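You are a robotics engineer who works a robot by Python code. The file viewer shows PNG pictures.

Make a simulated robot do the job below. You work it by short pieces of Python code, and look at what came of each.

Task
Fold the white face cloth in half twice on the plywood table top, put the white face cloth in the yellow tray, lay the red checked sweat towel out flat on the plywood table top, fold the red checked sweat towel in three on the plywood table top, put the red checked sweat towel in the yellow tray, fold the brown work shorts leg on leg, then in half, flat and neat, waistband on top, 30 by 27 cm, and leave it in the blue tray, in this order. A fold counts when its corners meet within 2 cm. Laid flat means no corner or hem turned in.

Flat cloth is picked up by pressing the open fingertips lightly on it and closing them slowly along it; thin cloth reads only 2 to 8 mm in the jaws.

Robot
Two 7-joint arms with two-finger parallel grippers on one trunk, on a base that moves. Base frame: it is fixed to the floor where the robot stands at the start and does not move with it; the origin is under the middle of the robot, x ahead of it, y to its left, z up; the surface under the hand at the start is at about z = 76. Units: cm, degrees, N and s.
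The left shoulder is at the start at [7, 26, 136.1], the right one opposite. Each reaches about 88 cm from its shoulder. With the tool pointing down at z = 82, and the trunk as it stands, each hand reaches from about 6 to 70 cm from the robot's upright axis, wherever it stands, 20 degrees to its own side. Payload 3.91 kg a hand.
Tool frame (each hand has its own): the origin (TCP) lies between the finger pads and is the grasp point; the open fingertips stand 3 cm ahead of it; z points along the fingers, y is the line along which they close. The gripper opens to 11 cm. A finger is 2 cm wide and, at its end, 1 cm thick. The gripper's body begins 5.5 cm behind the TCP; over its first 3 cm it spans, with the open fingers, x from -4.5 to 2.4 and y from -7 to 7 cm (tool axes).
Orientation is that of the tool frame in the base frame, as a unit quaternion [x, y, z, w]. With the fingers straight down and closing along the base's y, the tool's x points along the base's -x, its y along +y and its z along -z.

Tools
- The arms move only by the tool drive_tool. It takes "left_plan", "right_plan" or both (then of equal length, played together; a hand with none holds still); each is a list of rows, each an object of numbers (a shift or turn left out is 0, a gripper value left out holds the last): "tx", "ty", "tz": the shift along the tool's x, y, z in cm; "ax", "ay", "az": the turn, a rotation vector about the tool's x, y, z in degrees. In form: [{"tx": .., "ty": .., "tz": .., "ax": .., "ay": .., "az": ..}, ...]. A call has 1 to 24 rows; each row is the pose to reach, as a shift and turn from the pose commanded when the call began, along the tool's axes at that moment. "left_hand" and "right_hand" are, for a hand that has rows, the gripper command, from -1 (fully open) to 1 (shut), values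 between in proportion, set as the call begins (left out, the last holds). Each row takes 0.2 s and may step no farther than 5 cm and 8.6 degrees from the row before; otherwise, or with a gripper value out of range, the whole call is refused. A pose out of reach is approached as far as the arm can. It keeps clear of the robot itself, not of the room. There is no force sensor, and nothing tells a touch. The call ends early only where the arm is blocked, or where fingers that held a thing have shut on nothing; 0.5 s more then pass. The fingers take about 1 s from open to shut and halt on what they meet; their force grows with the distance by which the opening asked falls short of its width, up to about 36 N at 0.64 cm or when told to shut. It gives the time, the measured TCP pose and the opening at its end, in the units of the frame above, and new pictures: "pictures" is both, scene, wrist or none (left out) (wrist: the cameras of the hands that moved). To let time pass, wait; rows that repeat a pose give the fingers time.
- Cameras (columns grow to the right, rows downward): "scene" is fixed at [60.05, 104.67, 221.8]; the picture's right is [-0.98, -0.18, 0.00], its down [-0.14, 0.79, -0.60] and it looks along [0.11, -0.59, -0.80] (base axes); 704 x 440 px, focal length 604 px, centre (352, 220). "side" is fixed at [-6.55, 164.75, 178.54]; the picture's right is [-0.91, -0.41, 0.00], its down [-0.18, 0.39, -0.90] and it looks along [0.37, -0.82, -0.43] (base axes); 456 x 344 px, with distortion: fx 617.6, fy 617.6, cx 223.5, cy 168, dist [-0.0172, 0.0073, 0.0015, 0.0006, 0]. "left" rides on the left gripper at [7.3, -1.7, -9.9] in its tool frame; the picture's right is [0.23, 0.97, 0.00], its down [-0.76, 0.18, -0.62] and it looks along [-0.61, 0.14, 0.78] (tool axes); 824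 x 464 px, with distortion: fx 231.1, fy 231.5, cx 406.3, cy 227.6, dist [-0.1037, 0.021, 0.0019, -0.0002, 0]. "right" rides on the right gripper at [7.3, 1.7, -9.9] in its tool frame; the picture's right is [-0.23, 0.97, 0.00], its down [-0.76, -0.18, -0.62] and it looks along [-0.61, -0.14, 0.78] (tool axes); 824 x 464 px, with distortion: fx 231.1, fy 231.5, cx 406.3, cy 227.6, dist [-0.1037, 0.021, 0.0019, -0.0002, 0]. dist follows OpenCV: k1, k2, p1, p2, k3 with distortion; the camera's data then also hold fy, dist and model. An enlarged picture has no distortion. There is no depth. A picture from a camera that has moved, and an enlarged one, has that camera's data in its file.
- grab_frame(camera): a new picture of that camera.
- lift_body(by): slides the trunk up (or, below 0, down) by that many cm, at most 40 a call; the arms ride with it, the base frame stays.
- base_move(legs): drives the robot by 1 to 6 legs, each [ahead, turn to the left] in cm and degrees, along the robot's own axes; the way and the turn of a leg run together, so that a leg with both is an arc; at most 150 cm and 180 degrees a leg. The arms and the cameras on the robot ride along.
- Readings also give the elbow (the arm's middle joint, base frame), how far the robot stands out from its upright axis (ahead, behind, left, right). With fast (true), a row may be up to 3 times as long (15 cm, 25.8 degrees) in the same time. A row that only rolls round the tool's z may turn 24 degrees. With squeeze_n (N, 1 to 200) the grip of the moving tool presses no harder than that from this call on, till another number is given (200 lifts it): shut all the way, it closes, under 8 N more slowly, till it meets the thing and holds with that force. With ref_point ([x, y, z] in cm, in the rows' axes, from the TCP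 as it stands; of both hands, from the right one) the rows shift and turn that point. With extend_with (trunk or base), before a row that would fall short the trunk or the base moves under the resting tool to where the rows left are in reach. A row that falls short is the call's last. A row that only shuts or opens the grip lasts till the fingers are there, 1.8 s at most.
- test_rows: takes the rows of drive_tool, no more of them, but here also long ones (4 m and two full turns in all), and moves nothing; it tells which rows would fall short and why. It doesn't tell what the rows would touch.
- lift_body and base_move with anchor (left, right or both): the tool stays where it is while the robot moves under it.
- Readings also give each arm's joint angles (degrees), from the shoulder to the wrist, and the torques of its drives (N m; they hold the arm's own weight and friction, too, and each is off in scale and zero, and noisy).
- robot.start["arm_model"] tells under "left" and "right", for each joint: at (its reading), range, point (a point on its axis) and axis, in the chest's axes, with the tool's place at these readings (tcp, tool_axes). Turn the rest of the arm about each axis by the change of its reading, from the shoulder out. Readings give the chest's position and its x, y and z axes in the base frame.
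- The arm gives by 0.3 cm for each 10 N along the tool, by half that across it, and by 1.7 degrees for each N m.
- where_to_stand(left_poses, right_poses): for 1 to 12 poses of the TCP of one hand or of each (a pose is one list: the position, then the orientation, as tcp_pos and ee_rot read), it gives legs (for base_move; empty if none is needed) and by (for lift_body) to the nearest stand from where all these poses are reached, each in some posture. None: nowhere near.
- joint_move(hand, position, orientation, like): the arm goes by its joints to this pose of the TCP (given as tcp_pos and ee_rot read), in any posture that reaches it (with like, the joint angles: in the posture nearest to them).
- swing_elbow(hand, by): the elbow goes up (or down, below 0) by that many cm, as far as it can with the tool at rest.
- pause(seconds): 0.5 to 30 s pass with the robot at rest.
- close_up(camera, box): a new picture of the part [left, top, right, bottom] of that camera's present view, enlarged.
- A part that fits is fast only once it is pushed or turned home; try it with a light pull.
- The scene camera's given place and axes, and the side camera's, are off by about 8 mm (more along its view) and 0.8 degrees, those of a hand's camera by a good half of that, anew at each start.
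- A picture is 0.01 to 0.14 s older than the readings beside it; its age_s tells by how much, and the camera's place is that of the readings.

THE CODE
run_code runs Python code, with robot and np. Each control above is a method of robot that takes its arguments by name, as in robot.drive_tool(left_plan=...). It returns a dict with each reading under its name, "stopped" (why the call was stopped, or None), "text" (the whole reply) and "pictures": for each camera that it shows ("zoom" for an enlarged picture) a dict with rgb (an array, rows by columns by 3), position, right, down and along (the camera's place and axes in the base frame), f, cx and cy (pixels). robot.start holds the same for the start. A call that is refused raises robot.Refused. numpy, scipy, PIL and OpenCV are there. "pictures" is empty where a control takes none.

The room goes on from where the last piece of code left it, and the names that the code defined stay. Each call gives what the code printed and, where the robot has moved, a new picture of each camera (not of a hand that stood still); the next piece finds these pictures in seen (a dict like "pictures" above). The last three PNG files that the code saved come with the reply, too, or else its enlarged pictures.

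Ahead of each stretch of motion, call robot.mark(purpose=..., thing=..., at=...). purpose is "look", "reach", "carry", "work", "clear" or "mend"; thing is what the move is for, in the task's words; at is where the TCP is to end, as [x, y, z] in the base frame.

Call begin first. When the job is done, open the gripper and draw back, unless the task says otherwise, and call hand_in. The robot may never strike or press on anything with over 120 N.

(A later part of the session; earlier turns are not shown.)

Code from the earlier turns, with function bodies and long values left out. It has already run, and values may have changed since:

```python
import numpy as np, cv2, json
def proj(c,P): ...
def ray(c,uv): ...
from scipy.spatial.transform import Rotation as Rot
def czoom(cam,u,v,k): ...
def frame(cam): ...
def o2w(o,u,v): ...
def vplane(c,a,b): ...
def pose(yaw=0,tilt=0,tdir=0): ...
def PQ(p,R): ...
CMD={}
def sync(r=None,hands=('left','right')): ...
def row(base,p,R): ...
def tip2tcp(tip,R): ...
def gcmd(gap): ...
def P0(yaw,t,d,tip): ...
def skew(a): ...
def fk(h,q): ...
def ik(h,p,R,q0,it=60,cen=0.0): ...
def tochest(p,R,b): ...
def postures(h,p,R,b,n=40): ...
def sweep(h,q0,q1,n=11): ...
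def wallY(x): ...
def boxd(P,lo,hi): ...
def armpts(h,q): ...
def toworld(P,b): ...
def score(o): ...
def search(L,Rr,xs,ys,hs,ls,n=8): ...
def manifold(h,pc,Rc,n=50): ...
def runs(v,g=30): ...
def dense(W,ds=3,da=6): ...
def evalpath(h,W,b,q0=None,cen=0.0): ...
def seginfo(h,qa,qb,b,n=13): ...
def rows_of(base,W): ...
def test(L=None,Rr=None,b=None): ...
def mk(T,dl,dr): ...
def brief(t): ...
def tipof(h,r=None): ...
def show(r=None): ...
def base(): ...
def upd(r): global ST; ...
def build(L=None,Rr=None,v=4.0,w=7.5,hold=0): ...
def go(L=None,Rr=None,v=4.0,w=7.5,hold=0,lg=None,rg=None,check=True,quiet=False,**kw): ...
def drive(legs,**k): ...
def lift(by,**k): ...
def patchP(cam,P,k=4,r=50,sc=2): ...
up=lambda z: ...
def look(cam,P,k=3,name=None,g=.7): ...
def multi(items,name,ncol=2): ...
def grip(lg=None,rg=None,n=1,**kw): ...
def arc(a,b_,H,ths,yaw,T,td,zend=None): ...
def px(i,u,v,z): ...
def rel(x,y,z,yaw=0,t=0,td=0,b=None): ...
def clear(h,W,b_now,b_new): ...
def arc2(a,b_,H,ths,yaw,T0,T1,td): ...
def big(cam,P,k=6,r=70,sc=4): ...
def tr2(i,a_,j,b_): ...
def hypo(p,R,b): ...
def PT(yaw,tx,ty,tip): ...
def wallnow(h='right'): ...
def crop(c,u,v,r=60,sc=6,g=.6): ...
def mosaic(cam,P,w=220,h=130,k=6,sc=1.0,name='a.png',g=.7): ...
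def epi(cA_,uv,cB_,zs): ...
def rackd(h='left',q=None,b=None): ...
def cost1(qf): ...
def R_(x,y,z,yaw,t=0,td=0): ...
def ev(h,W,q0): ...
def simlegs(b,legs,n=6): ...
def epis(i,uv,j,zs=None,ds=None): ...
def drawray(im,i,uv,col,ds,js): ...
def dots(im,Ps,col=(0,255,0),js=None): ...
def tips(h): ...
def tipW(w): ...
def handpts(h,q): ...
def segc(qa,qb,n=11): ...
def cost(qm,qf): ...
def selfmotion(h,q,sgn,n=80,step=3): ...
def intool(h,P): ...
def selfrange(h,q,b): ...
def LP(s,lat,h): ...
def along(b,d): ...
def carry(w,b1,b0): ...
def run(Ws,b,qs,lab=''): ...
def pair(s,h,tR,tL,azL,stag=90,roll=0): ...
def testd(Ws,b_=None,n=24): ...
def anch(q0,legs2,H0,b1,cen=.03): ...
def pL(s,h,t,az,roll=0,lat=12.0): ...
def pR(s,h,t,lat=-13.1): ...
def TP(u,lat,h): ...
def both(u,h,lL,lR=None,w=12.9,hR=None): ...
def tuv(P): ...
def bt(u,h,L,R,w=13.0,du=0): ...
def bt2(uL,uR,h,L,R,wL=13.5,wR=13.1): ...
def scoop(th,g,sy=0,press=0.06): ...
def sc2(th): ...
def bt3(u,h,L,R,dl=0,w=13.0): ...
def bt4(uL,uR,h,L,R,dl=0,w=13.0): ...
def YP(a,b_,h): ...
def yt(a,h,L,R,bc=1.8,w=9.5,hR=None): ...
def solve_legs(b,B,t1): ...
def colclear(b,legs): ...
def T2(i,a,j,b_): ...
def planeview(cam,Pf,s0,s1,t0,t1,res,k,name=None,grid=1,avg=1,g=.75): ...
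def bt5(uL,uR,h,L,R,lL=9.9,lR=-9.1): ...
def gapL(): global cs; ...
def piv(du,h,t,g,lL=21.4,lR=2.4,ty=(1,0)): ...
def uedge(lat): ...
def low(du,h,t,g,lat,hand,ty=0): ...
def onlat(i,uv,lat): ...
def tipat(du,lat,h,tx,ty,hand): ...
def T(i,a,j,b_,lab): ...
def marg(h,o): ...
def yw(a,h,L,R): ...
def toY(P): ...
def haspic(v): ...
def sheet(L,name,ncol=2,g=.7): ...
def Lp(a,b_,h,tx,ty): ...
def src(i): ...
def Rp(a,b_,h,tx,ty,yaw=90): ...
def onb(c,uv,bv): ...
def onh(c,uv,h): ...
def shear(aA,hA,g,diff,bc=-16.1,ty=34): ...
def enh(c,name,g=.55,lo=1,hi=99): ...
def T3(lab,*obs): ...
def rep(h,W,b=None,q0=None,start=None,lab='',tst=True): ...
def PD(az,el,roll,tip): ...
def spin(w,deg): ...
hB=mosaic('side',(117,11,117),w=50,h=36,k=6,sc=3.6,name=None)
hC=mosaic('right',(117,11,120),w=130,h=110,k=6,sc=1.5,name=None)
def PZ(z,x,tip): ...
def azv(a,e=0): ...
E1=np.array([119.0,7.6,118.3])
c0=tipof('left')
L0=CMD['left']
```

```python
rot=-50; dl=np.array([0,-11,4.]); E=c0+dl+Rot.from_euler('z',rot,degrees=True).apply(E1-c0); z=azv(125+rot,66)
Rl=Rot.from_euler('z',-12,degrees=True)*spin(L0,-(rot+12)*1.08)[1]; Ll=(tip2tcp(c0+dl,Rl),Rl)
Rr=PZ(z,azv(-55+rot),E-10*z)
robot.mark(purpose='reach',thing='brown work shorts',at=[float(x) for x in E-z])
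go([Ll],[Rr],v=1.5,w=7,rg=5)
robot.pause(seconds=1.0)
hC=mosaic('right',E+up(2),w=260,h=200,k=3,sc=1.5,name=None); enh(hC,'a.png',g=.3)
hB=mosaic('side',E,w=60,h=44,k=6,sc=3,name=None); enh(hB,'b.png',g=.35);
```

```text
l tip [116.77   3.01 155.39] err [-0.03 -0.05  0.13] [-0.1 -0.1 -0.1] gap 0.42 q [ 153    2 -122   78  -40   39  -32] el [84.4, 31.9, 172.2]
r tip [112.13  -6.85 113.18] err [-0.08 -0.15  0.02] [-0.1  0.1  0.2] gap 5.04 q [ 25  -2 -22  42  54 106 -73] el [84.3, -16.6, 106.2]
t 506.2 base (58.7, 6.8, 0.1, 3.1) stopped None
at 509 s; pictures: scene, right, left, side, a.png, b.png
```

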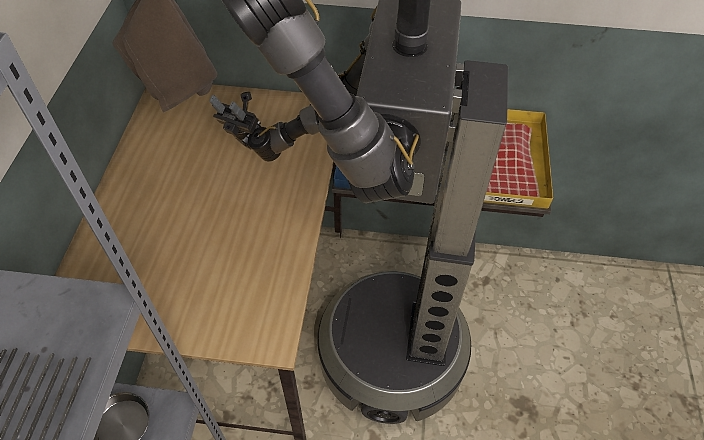

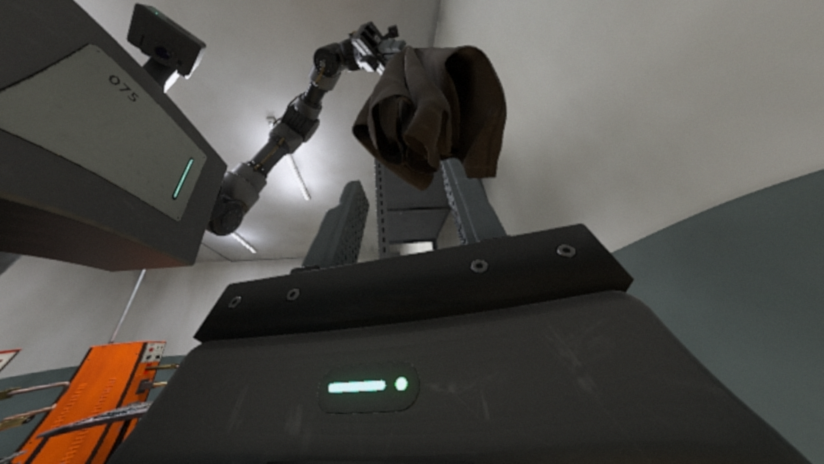

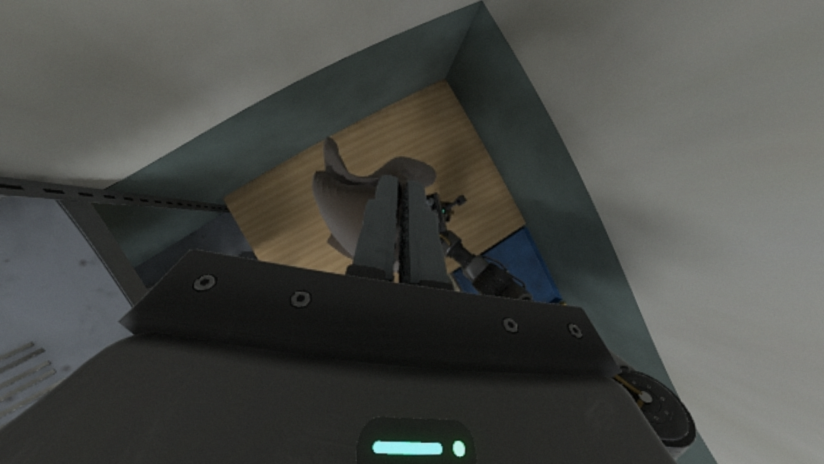

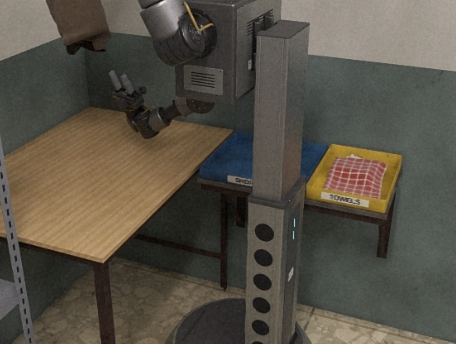

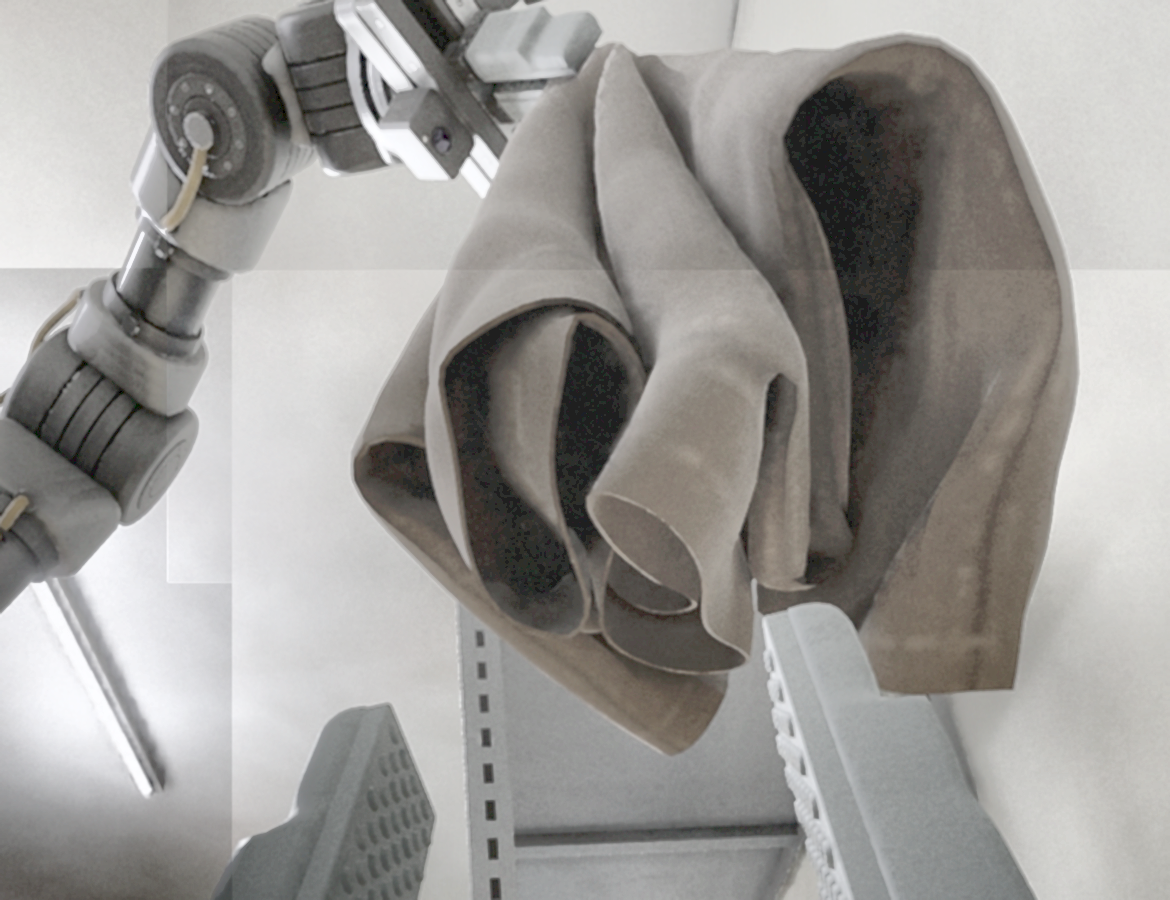

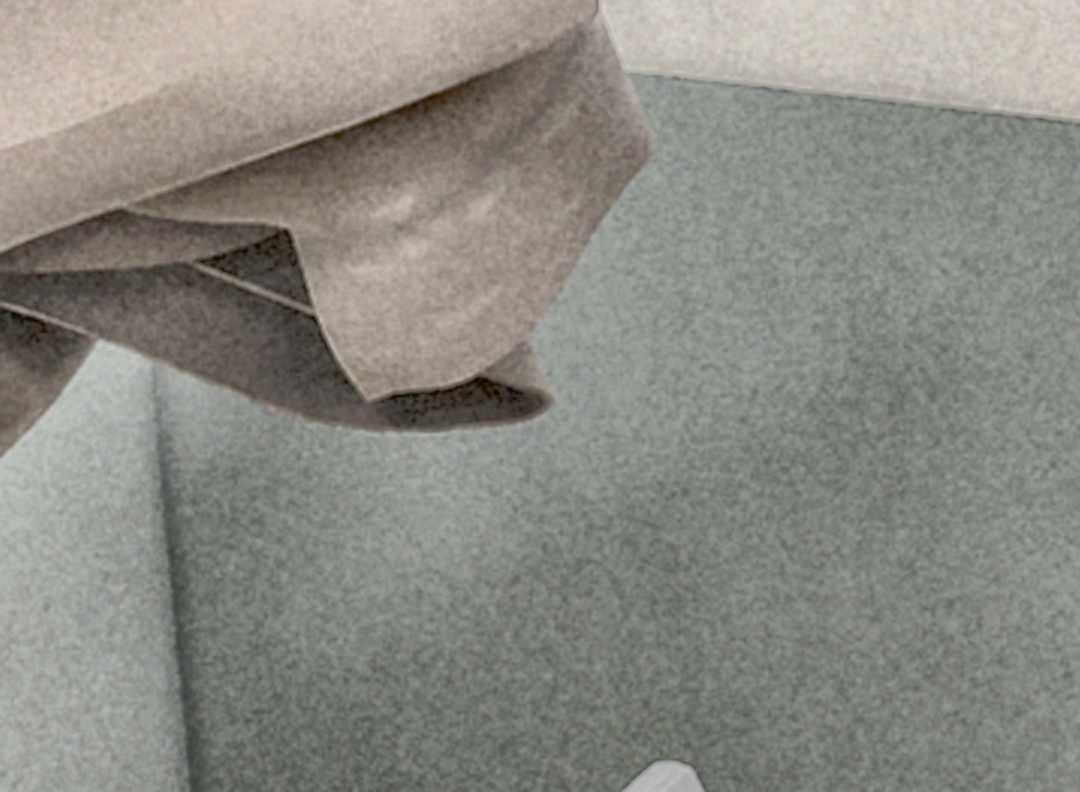

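```python
T3('P',(hC,(592,500)),(hB,(552,401)))
T3('c',(hC,(445,365)),(hB,(655,150)))
T3('c2',(hC,(478,578)),(hB,(372,400)))
T3('c3',(hC,(585,628)),(hB,(288,228)))
for lab,uv in [('Pa',(650,515)),('Pb',(700,590)),('bend',(748,655)),('Pin',(640,578)),('bin',(695,605))]:
    print(lab,[(d,(hC['position']+d*ray(hC,uv)).round(0).tolist(),proj(hB,hC['position']+d*ray(hC,uv))[0].round().tolist()) for d in (24,27,30,33)])
hD=mosaic('right',hC['position']+25*ray(hC,(640,500)),w=80,h=85,k=6,sc=2.2,name=None); enh(hD,'a.png',g=.3);
```

```text
P [113.2  -3.2 122.1] [0.06 0.06]
c [110.3  -2.8 127.2] [0.04 0.04]
c2 [111.4   3.  124.8] [1.4 1.4]
c3 [113.5   4.8 126.8] [0.53 0.53]
Pa [(24, [114.0, -3.0, 122.0], [487.0, 396.0]), (27, [115.0, -1.0, 124.0], [395.0, 300.0]), (30, [115.0, 1.0, 127.0], [302.0, 201.0]), (33, [116.0, 3.0, 129.0], [206.0, 100.0])]
Pb [(24, [116.0, -2.0, 121.0], [413.0, 466.0]), (27, [116.0, 0.0, 123.0], [312.0, 380.0]), (30, [117.0, 2.0, 125.0], [208.0, 291.0]), (33, [117.0, 4.0, 127.0], [101.0, 200.0])]
bend [(24, [117.0, -1.0, 120.0], [348.0, 533.0]), (27, [117.0, 1.0, 122.0], [237.0, 456.0]), (30, [118.0, 3.0, 124.0], [124.0, 377.0]), (33, [119.0, 6.0, 126.0], [9.0, 296.0])]
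Pin [(24, [114.0, -2.0, 121.0], [471.0, 454.0]), (27, [115.0, 0.0, 123.0], [378.0, 366.0]), (30, [115.0, 2.0, 126.0], [282.0, 276.0]), (33, [115.0, 4.0, 128.0], [183.0, 183.0])]
bin [(24, [115.0, -2.0, 121.0], [412.0, 481.0]), (27, [116.0, 1.0, 123.0], [310.0, 396.0]), (30, [117.0, 3.0, 125.0], [206.0, 310.0]), (33, [117.0, 5.0, 127.0], [99.0, 221.0])]
at 509 s; pictures: a.png
```

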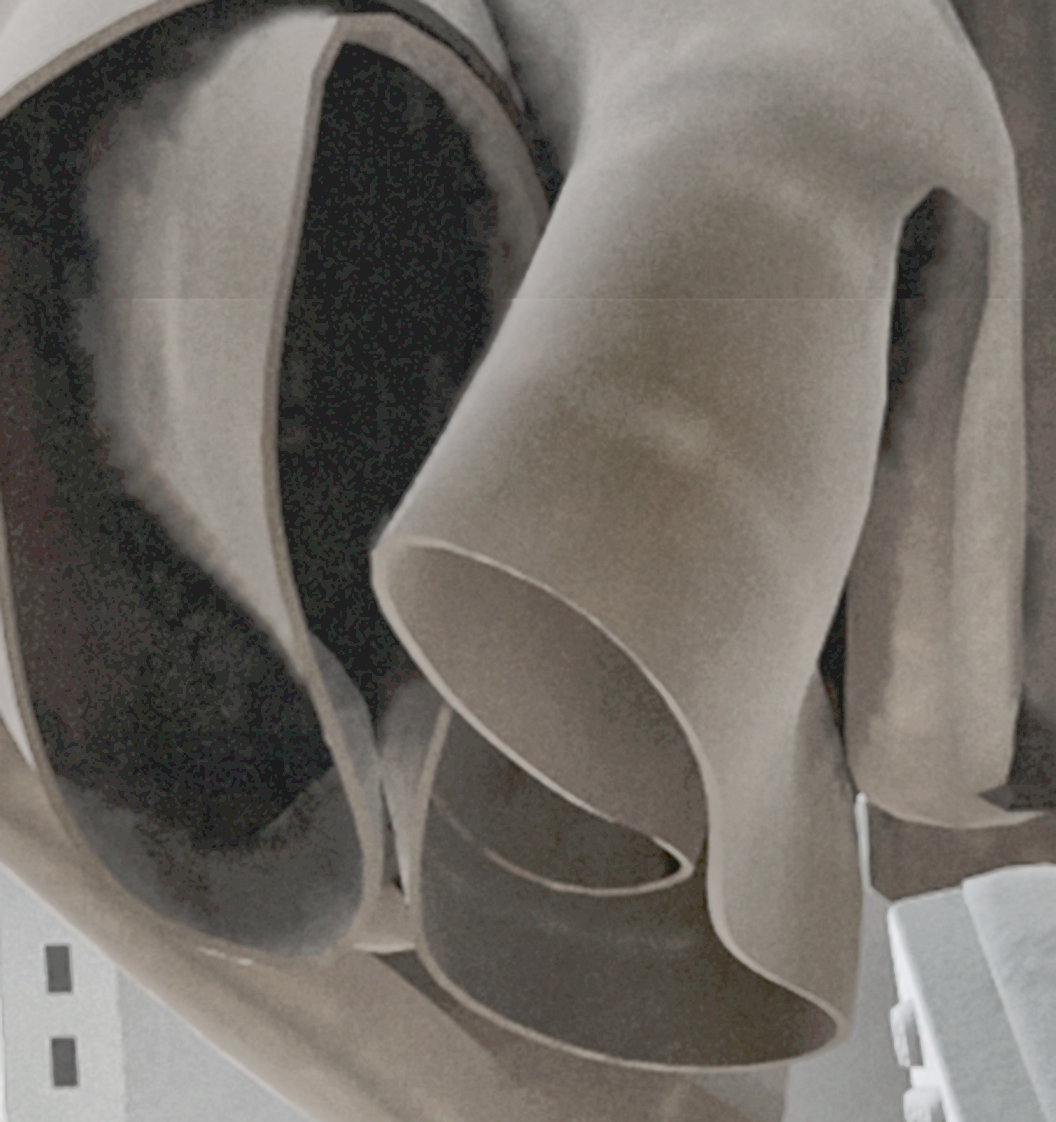

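```python
T3('sil',(hC,(612,455)),(hB,(528,340)))
for el in (70,78,84):
    z=azv(58,el); G=np.array([113.9,-2.6,124.5]); W=[PZ(z,azv(232),G-5.5*z),PZ(z,azv(232),G)]; rep('right',W,lab=str(el))
```

```text
sil [113.8  -3.4 123.2] [0.09 0.09]
70 r (0.0, 12, 29, 10) [  29    8  -53   69   62   64 -108] el [ 86. -22. 107.]  every row is in reach
78 r (0.0, 12, 34, 8) [  26   -2  -37   63   54   79 -107] el [ 85. -16. 107.]  every row is in reach
84 r (0.0, 11, 34, 7) [  26   -8  -26   59   45   88 -110] el [ 85. -12. 107.]  every row is in reach
at 509 s; pictures: scene, side
```

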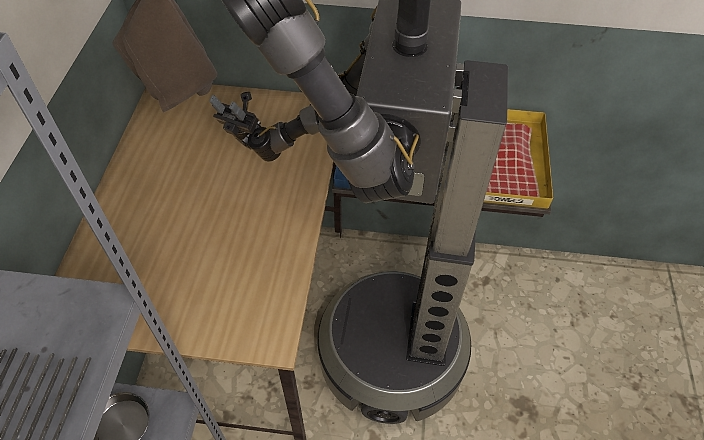

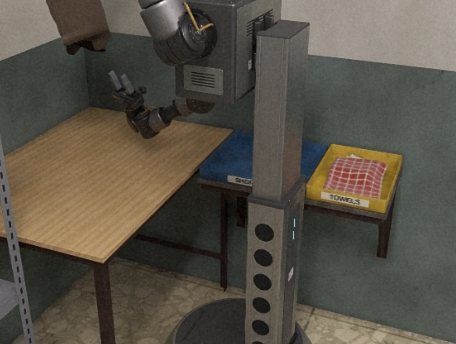

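```python
z=azv(22,71); Ec=np.array([113.85,-2.55,122.2]); Gp=PZ(z,azv(232),Ec-1.2*z)
rep('right',[Gp,PZ(z,azv(232),Ec+2.4*z)])
go(None,[Gp],v=2,w=5,rg=4.4)
cs=[mosaic('right',Ec+up(1),w=150,h=120,k=5,sc=1.1,name=None),mosaic('side',Ec,w=38,h=30,k=6,sc=3.6,name=None)]
sheet(cs,'a.png',g=.45);
```

```text
r (0.0, 12, 33, 10) [  24    2  -48   72   59   60 -108] el [ 83. -18. 106.]  every row is in reach
l tip [116.77   3.01 155.38] err [-0.03 -0.05  0.12] [-0.1 -0.1 -0.1] gap 0.42 q [ 153    2 -122   78  -40   39  -32] el [84.4, 31.9, 172.2]
r tip [113.36  -2.82 121.13] err [-0.12 -0.12  0.06] [ 0.1 -0.  -0. ] gap 4.43 q [ 24   0 -49  62  74  64 -95] el [83.1, -16.7, 105.6]
t 510.5 base (58.7, 6.8, 0.1, 3.1) stopped None
at 511 s; pictures: scene, right, side, a.png
```

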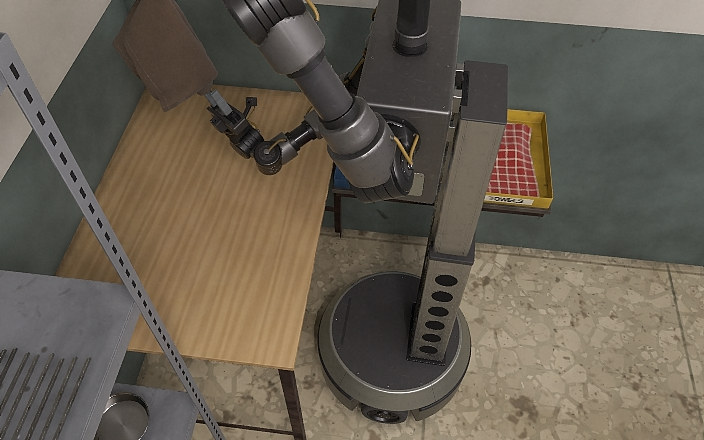

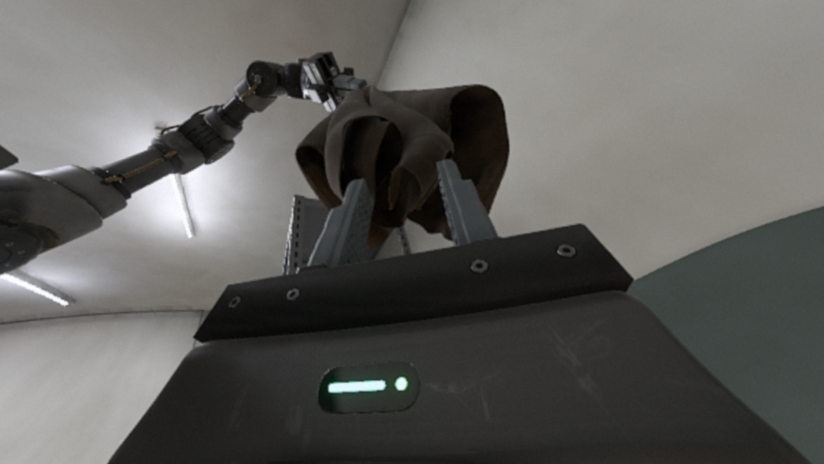

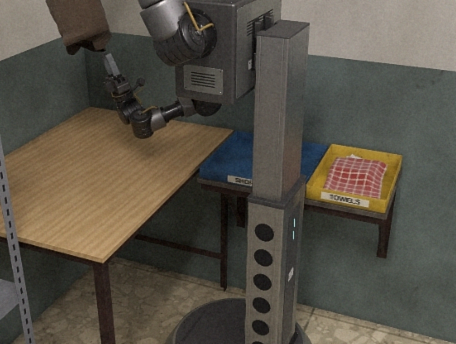

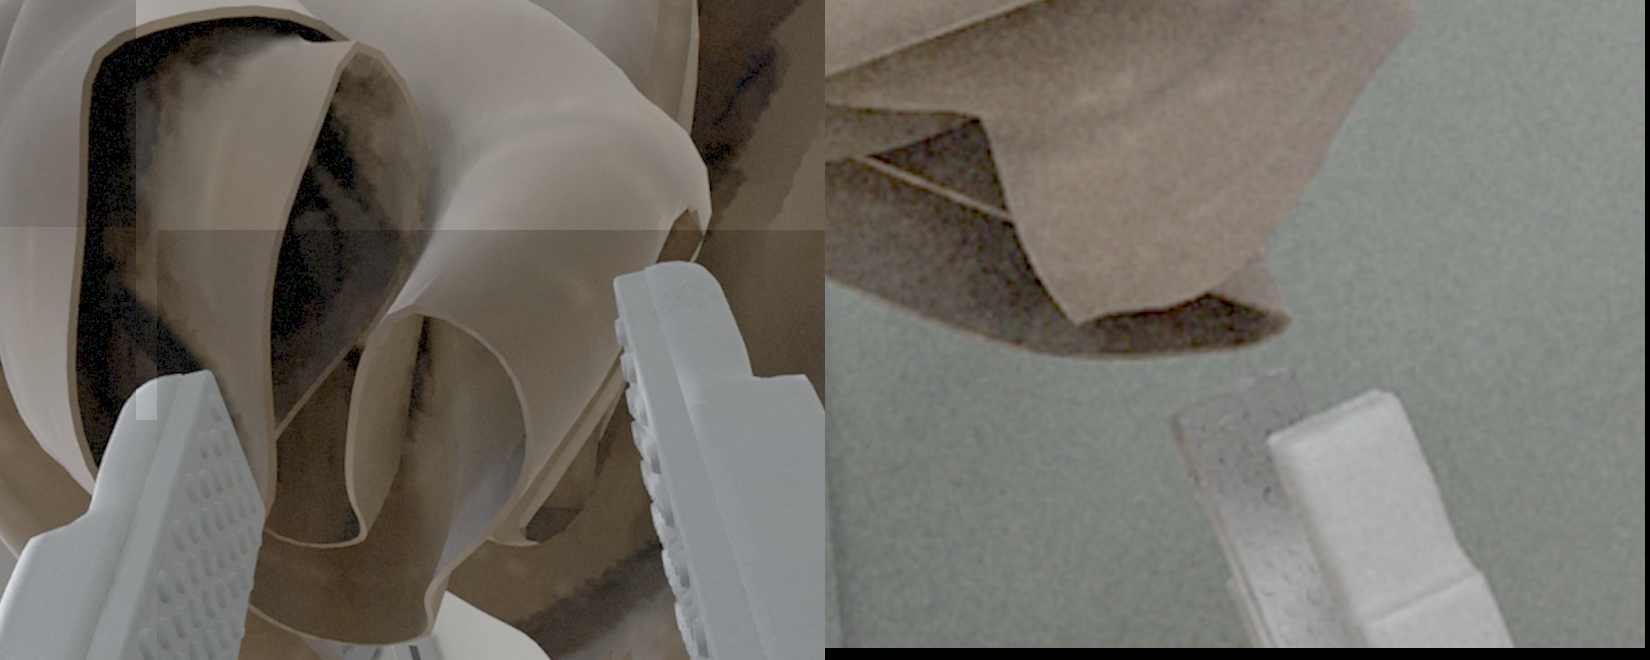

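```python
def sh(w,dx=0,dy=0,dz=0): return (w[0]+w[1].apply([dx,dy,dz]),w[1])
go(None,[sh(CMD['right'],0.1,0.35,3.7)],v=1.5,quiet=True)
grip(None,0,n=3,squeeze_n=22)
cs=[mosaic('right',Ec+up(1),w=150,h=120,k=5,sc=1.1,name=None),mosaic('side',Ec,w=38,h=30,k=6,sc=3.6,name=None)]
sheet(cs,'a.png',g=.45);
```

```text
l tip [116.78   2.96 155.37] err [-0.02 -0.1   0.11] [-0.1 -0.1 -0.1] gap 0.42 q [ 153    2 -122   78  -40   39  -32] el [84.4, 31.9, 172.2]
r tip [114.69  -2.69 124.49] err [-0.14 -0.16 -0.04] [-0.   0.2  0.1] gap 0.21 q [  27    4  -53   70   68   56 -102] el [84.6, -19.1, 106.2]
t 515.1 base (58.7, 6.8, 0.1, 3.1) stopped None
at 517 s; pictures: scene, right, side, a.png
```

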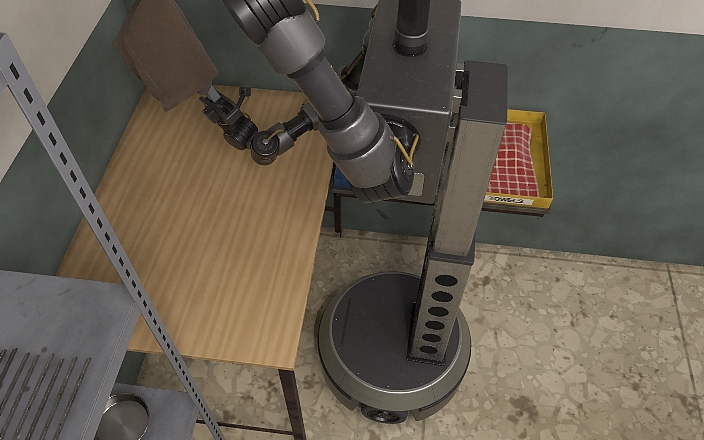

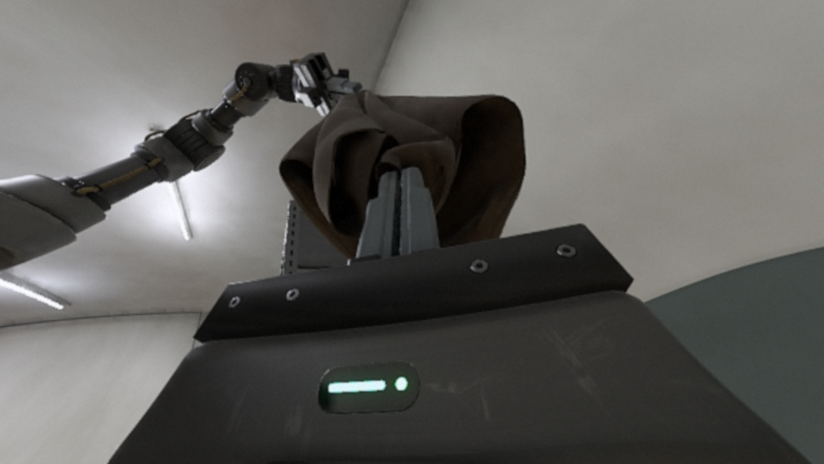

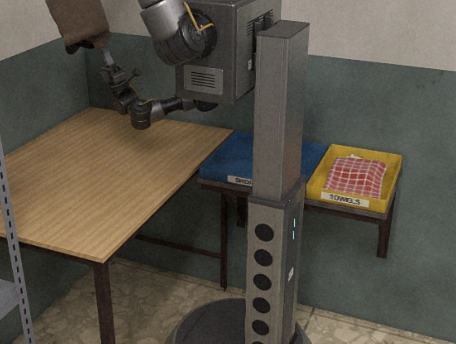

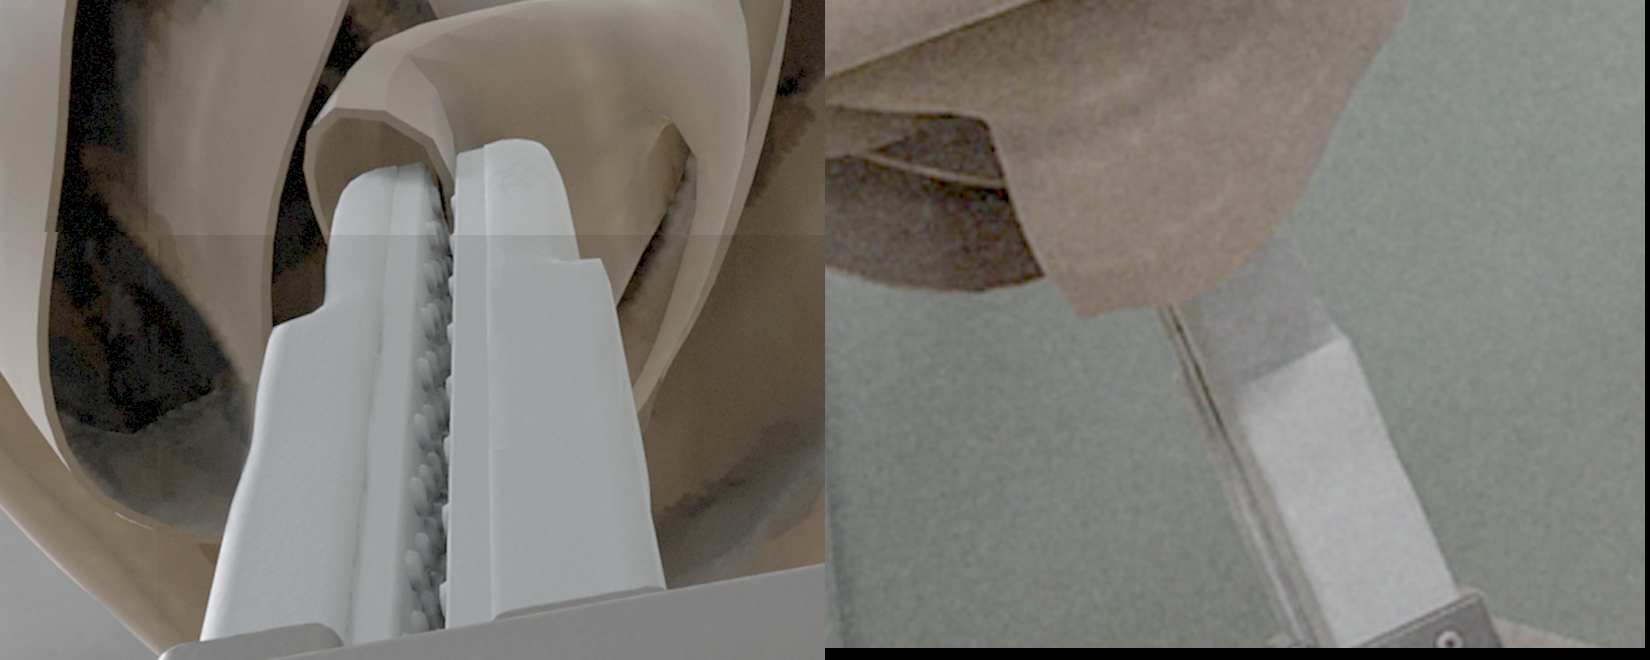

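```python
t=tipof('right')
cs=[mosaic('right',t,w=70,h=70,k=6,sc=1.9,name=None),mosaic('scene',t,w=33,h=33,k=6,sc=4,name=None)]
sheet(cs,'a.png',g=.45)
w=CMD['right']
for p_ in [(1,0,3),(-1,0,3),(1,0,1),(-1,0,1),(1,0,0),(-1,0,0)]: print(p_,proj(cs[0],w[0]+w[1].apply(p_))[0].round())
```

```text
(1, 0, 3) [361. 257.]
(-1, 0, 3) [448. 568.]
(1, 0, 1) [354. 448.]
(-1, 0, 1) [452. 777.]
(1, 0, 0) [350. 562.]
(-1, 0, 0) [455. 901.]
at 517 s; pictures: a.png
```

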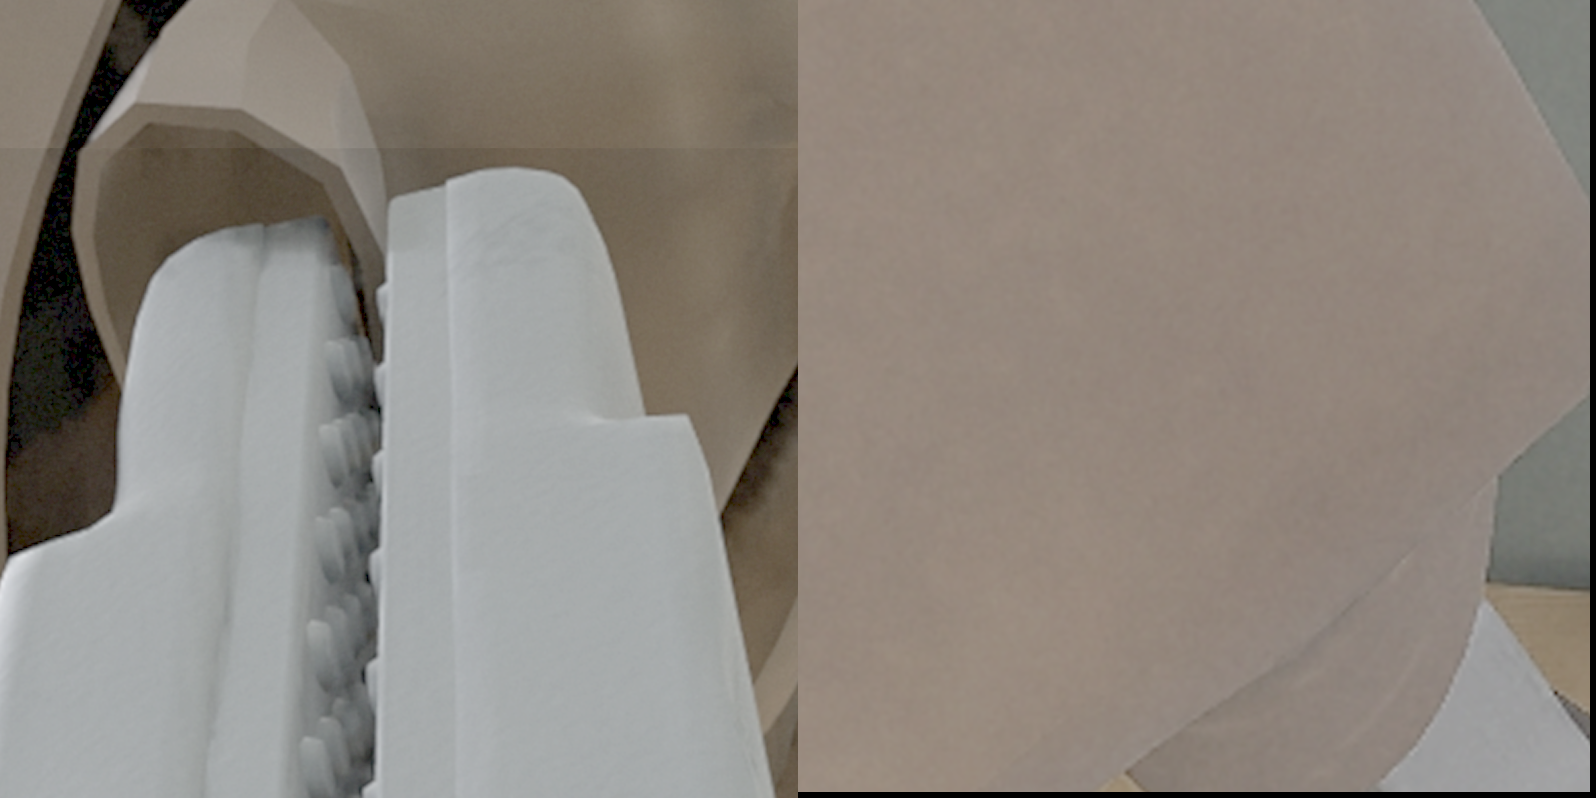

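```python
w=CMD['right']; R2=w[1]*Rot.from_euler('x',-15,degrees=True); print(w[1].apply([0,1,0]),R2.apply([0,0,1]))
t2=Ec-0.8*R2.apply([0,0,1])+R2.apply([0.1,0.3,0]); Gp=(tip2tcp(t2,R2),R2)
rep('right',[sh(w,0,0,-1.5),Gp,sh(Gp,0,0,3.6)])
robot.mark(purpose='mend',thing='brown work shorts',at=[float(x) for x in sh(Gp,0,0,3.6)[0]])
go(None,[sh(w,0,0,-1.5),Gp],v=0.9,w=5,rg=5.2,squeeze_n=200)
robot.pause(seconds=0.5)
cs=[mosaic('right',Ec+up(1),w=150,h=120,k=5,sc=1.1,name=None),mosaic('side',Ec,w=38,h=30,k=6,sc=3.6,name=None)]
sheet(cs,'a.png',g=.45);
```

```text
[ 0.78 -0.61 -0.17] [ 0.49 -0.04  0.87]
 r (0.0, 19, 33, 9) [  20    1  -48   82   58   45 -116] el [ 81. -17. 104.]  every row is in reach
l tip [116.79   2.96 155.36] err [-0.01 -0.1   0.1 ] [ 0.  -0.  -0.2] gap 0.42 q [ 153    2 -122   78  -40   39  -32] el [84.3, 31.9, 172.2]
r tip [113.53  -2.91 121.4 ] err [-0.06 -0.14 -0.01] [-0.1 -0.2  0.1] gap 5.19 q [  19    1  -52   77   67   48 -109] el [80.0, -17.2, 104.0]
t 518.3 base (58.8, 6.8, 0.1, 3.0) stopped None
at 521 s; pictures: scene, right, side, a.png
```

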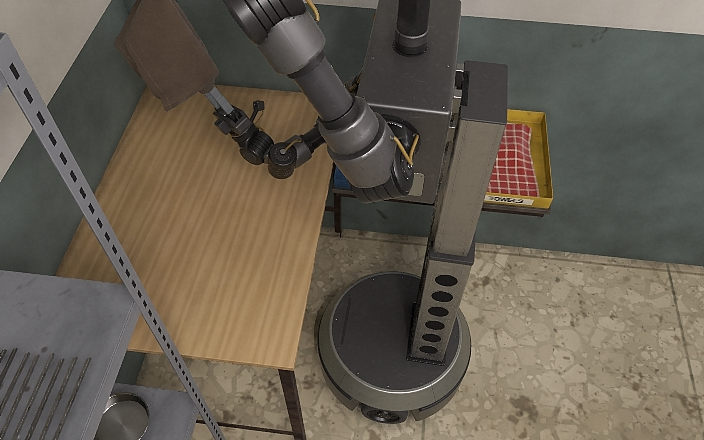

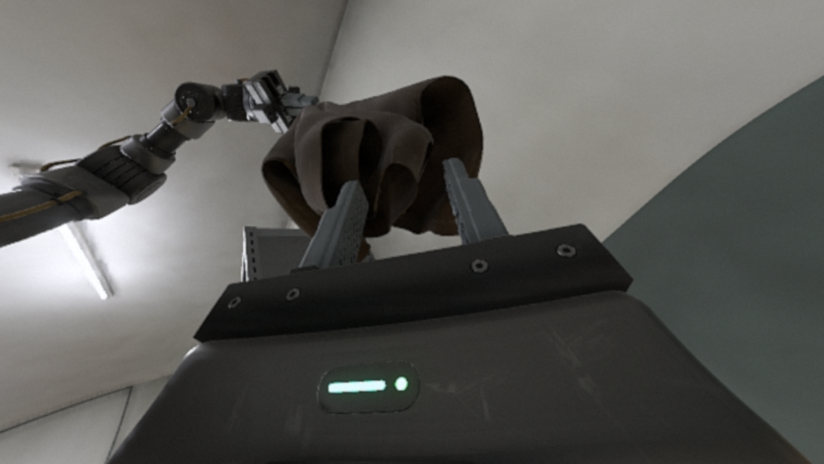

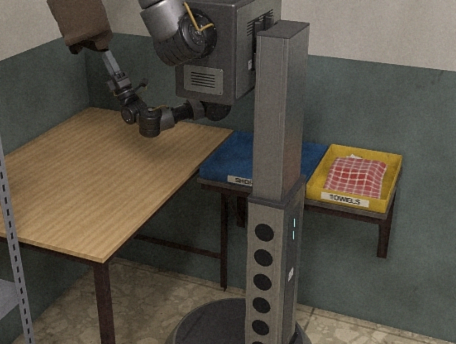

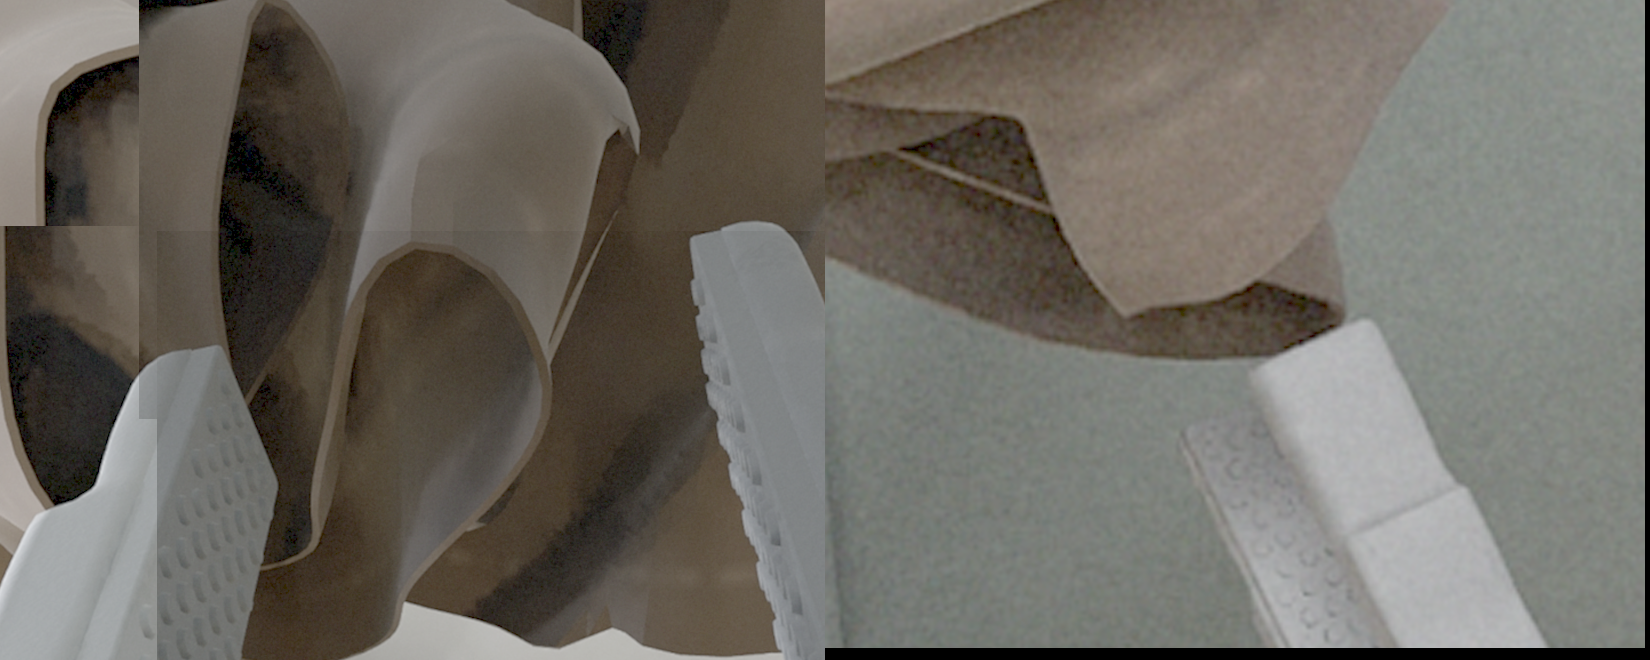

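```python
def toT(h,P): w=CMD[h]; return w[1].inv().apply(np.array(P)-w[0]).round(2)
for a_,b_ in [((415,246),(1345,310)),((350,320),(1258,282)),((545,400),(1270,355)),((318,545),(900,150)),((405,595),(1050,340))]:
    P,e=tr2(0,a_,1,b_); print(P.round(1),e,toT('right',P))
for a_ in [(350,320),(330,440),(318,545),(545,400),(470,525),(405,595),(220,240),(230,360)]:
    print(a_,[(d,toT('right',cs[0]['position']+d*ray(cs[0],a_)).round(1).tolist(),(proj(cs[1],cs[0]['position']+d*ray(cs[0],a_))[0]+[825,0]).round().tolist()) for d in (15,17,19)])
```

```text
[112.7  -4.  122.2] 0.07 [ 1.67 -0.17  3.35]
[113.1  -2.4 123.1] 0.2 [ 0.48 -1.29  4.23]
[114.1  -3.3 121.2] 0.35 [0.11 0.75 3.07]
[115.8   3.  125.9] 0.17 [-4.54 -3.91  7.75]
[114.9   1.  122.5] 0.23 [-3.38 -1.9   4.44]
(350, 320) [(15, [1.0, -1.2, 3.6], [1312.0, 298.0]), (17, [0.2, -1.6, 5.4], [1217.0, 207.0]), (19, [-0.6, -2.0, 7.2], [1121.0, 115.0])]
(330, 440) [(15, [-0.1, -1.7, 2.9], [1275.0, 361.0]), (17, [-1.1, -2.2, 4.6], [1174.0, 278.0]), (19, [-2.0, -2.7, 6.3], [1073.0, 195.0])]
(318, 545) [(15, [-1.1, -2.1, 2.2], [1245.0, 422.0]), (17, [-2.1, -2.6, 3.8], [1140.0, 348.0]), (19, [-3.2, -3.2, 5.5], [1034.0, 273.0])]
(545, 400) [(15, [-0.4, 0.8, 3.2], [1223.0, 376.0]), (17, [-1.4, 0.7, 5.0], [1117.0, 296.0]), (19, [-2.3, 0.5, 6.7], [1010.0, 216.0])]
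(470, 525) [(15, [-1.4, -0.3, 2.5], [1201.0, 435.0]), (17, [-2.5, -0.6, 4.1], [1091.0, 363.0]), (19, [-3.6, -0.9, 5.8], [980.0, 290.0])]
(405, 595) [(15, [-1.8, -1.2, 2.0], [1200.0, 468.0]), (17, [-3.0, -1.6, 3.5], [1090.0, 400.0]), (19, [-4.2, -2.1, 5.1], [978.0, 331.0])]
(220, 240) [(15, [2.2, -2.3, 3.8], [1389.0, 244.0]), (17, [1.5, -2.9, 5.6], [1304.0, 145.0]), (19, [0.9, -3.5, 7.4], [1219.0, 46.0])]
(230, 360) [(15, [1.0, -2.6, 3.2], [1340.0, 305.0]), (17, [0.2, -3.2, 5.0], [1249.0, 214.0]), (19, [-0.6, -3.8, 6.7], [1156.0, 123.0])]
at 521 s; pictures: none, as the robot has not moved
```

```python
w=CMD['right']; R3=w[1]*Rot.from_euler('z',20,degrees=True)
Ga=(w[0]+w[1].apply([0.5,-0.35,0.3]),R3); Gb=(w[0]+w[1].apply([0.55,-0.3,3.5]),R3)
rep('right',[Ga,Gb])
go(None,[Ga,Gb],v=1.0,w=7)
cs=[mosaic('right',Ec+up(1),w=150,h=120,k=5,sc=1.1,name=None),mosaic('side',Ec,w=38,h=30,k=6,sc=3.6,name=None)]
sheet(cs,'a.png',g=.45);
```

```text
r (0.0, 20, 34, 10) [  18    1  -45   85   53   46 -100] el [ 80. -17. 104.]  every row is in reach
l tip [116.78   2.96 155.37] err [-0.02 -0.1   0.11] [-0.1 -0.1 -0.1] gap 0.42 q [ 153    2 -122   78  -40   39  -32] el [84.3, 31.9, 172.2]
r tip [114.75  -3.3  124.7 ] err [-0.06 -0.13 -0.03] [-0.  -0.2 -0.2] gap 5.19 q [ 20   2 -50  83  60  44 -96] el [80.8, -18.2, 104.3]
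t 523.3 base (58.7, 6.8, 0.1, 3.0) stopped None
at 525 s; pictures: scene, right, side, a.png
```

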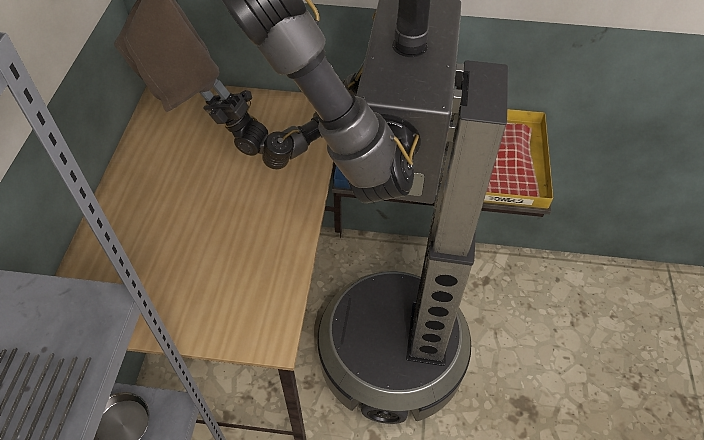

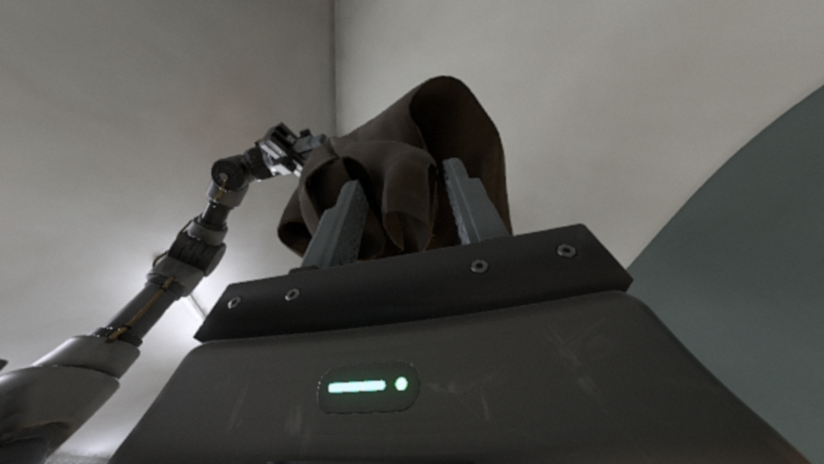

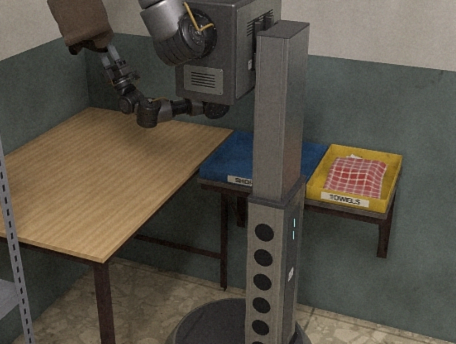

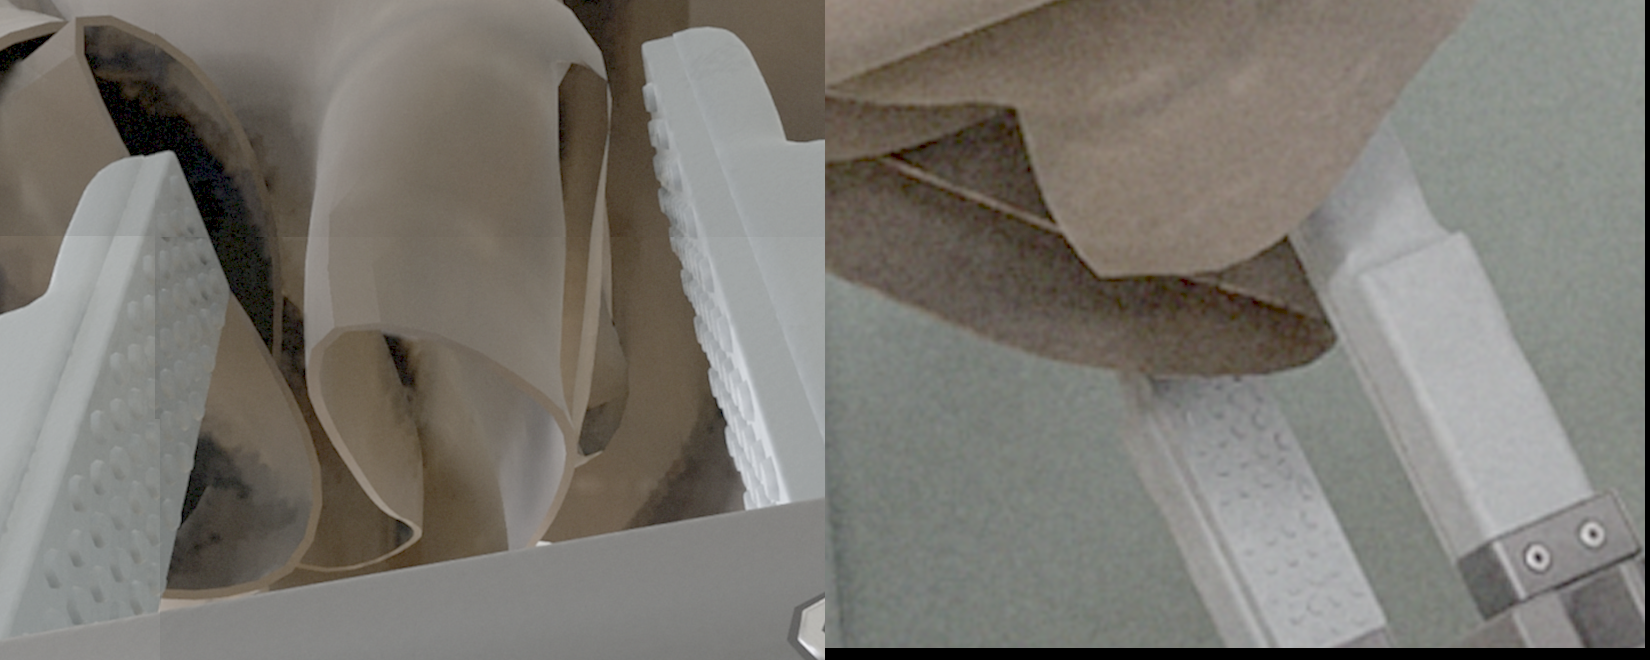

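```python
go(None,[sh(CMD['right'],0,0.15,-0.6)],v=0.6,rg=0,hold=6,squeeze_n=22)
cs=[mosaic('right',tipof('right'),w=150,h=120,k=5,sc=1.1,name=None),mosaic('side',Ec,w=38,h=30,k=6,sc=3.6,name=None)]
sheet(cs,'a.png',g=.45);
```

```text
l tip [116.77   2.96 155.37] err [-0.03 -0.1   0.11] [ 0.  -0.  -0.2] gap 0.42 q [ 153    2 -122   78  -40   39  -32] el [84.3, 31.9, 172.2]
r tip [114.53  -3.36 124.17] err [-0.12 -0.18  0.03] [0.  0.1 0.2] gap 0.32 q [ 20   2 -50  83  60  44 -95] el [80.4, -18.3, 104.2]
t 527.1 base (58.7, 6.8, 0.1, 3.0) stopped None
at 528 s; pictures: scene, right, side, a.png
```

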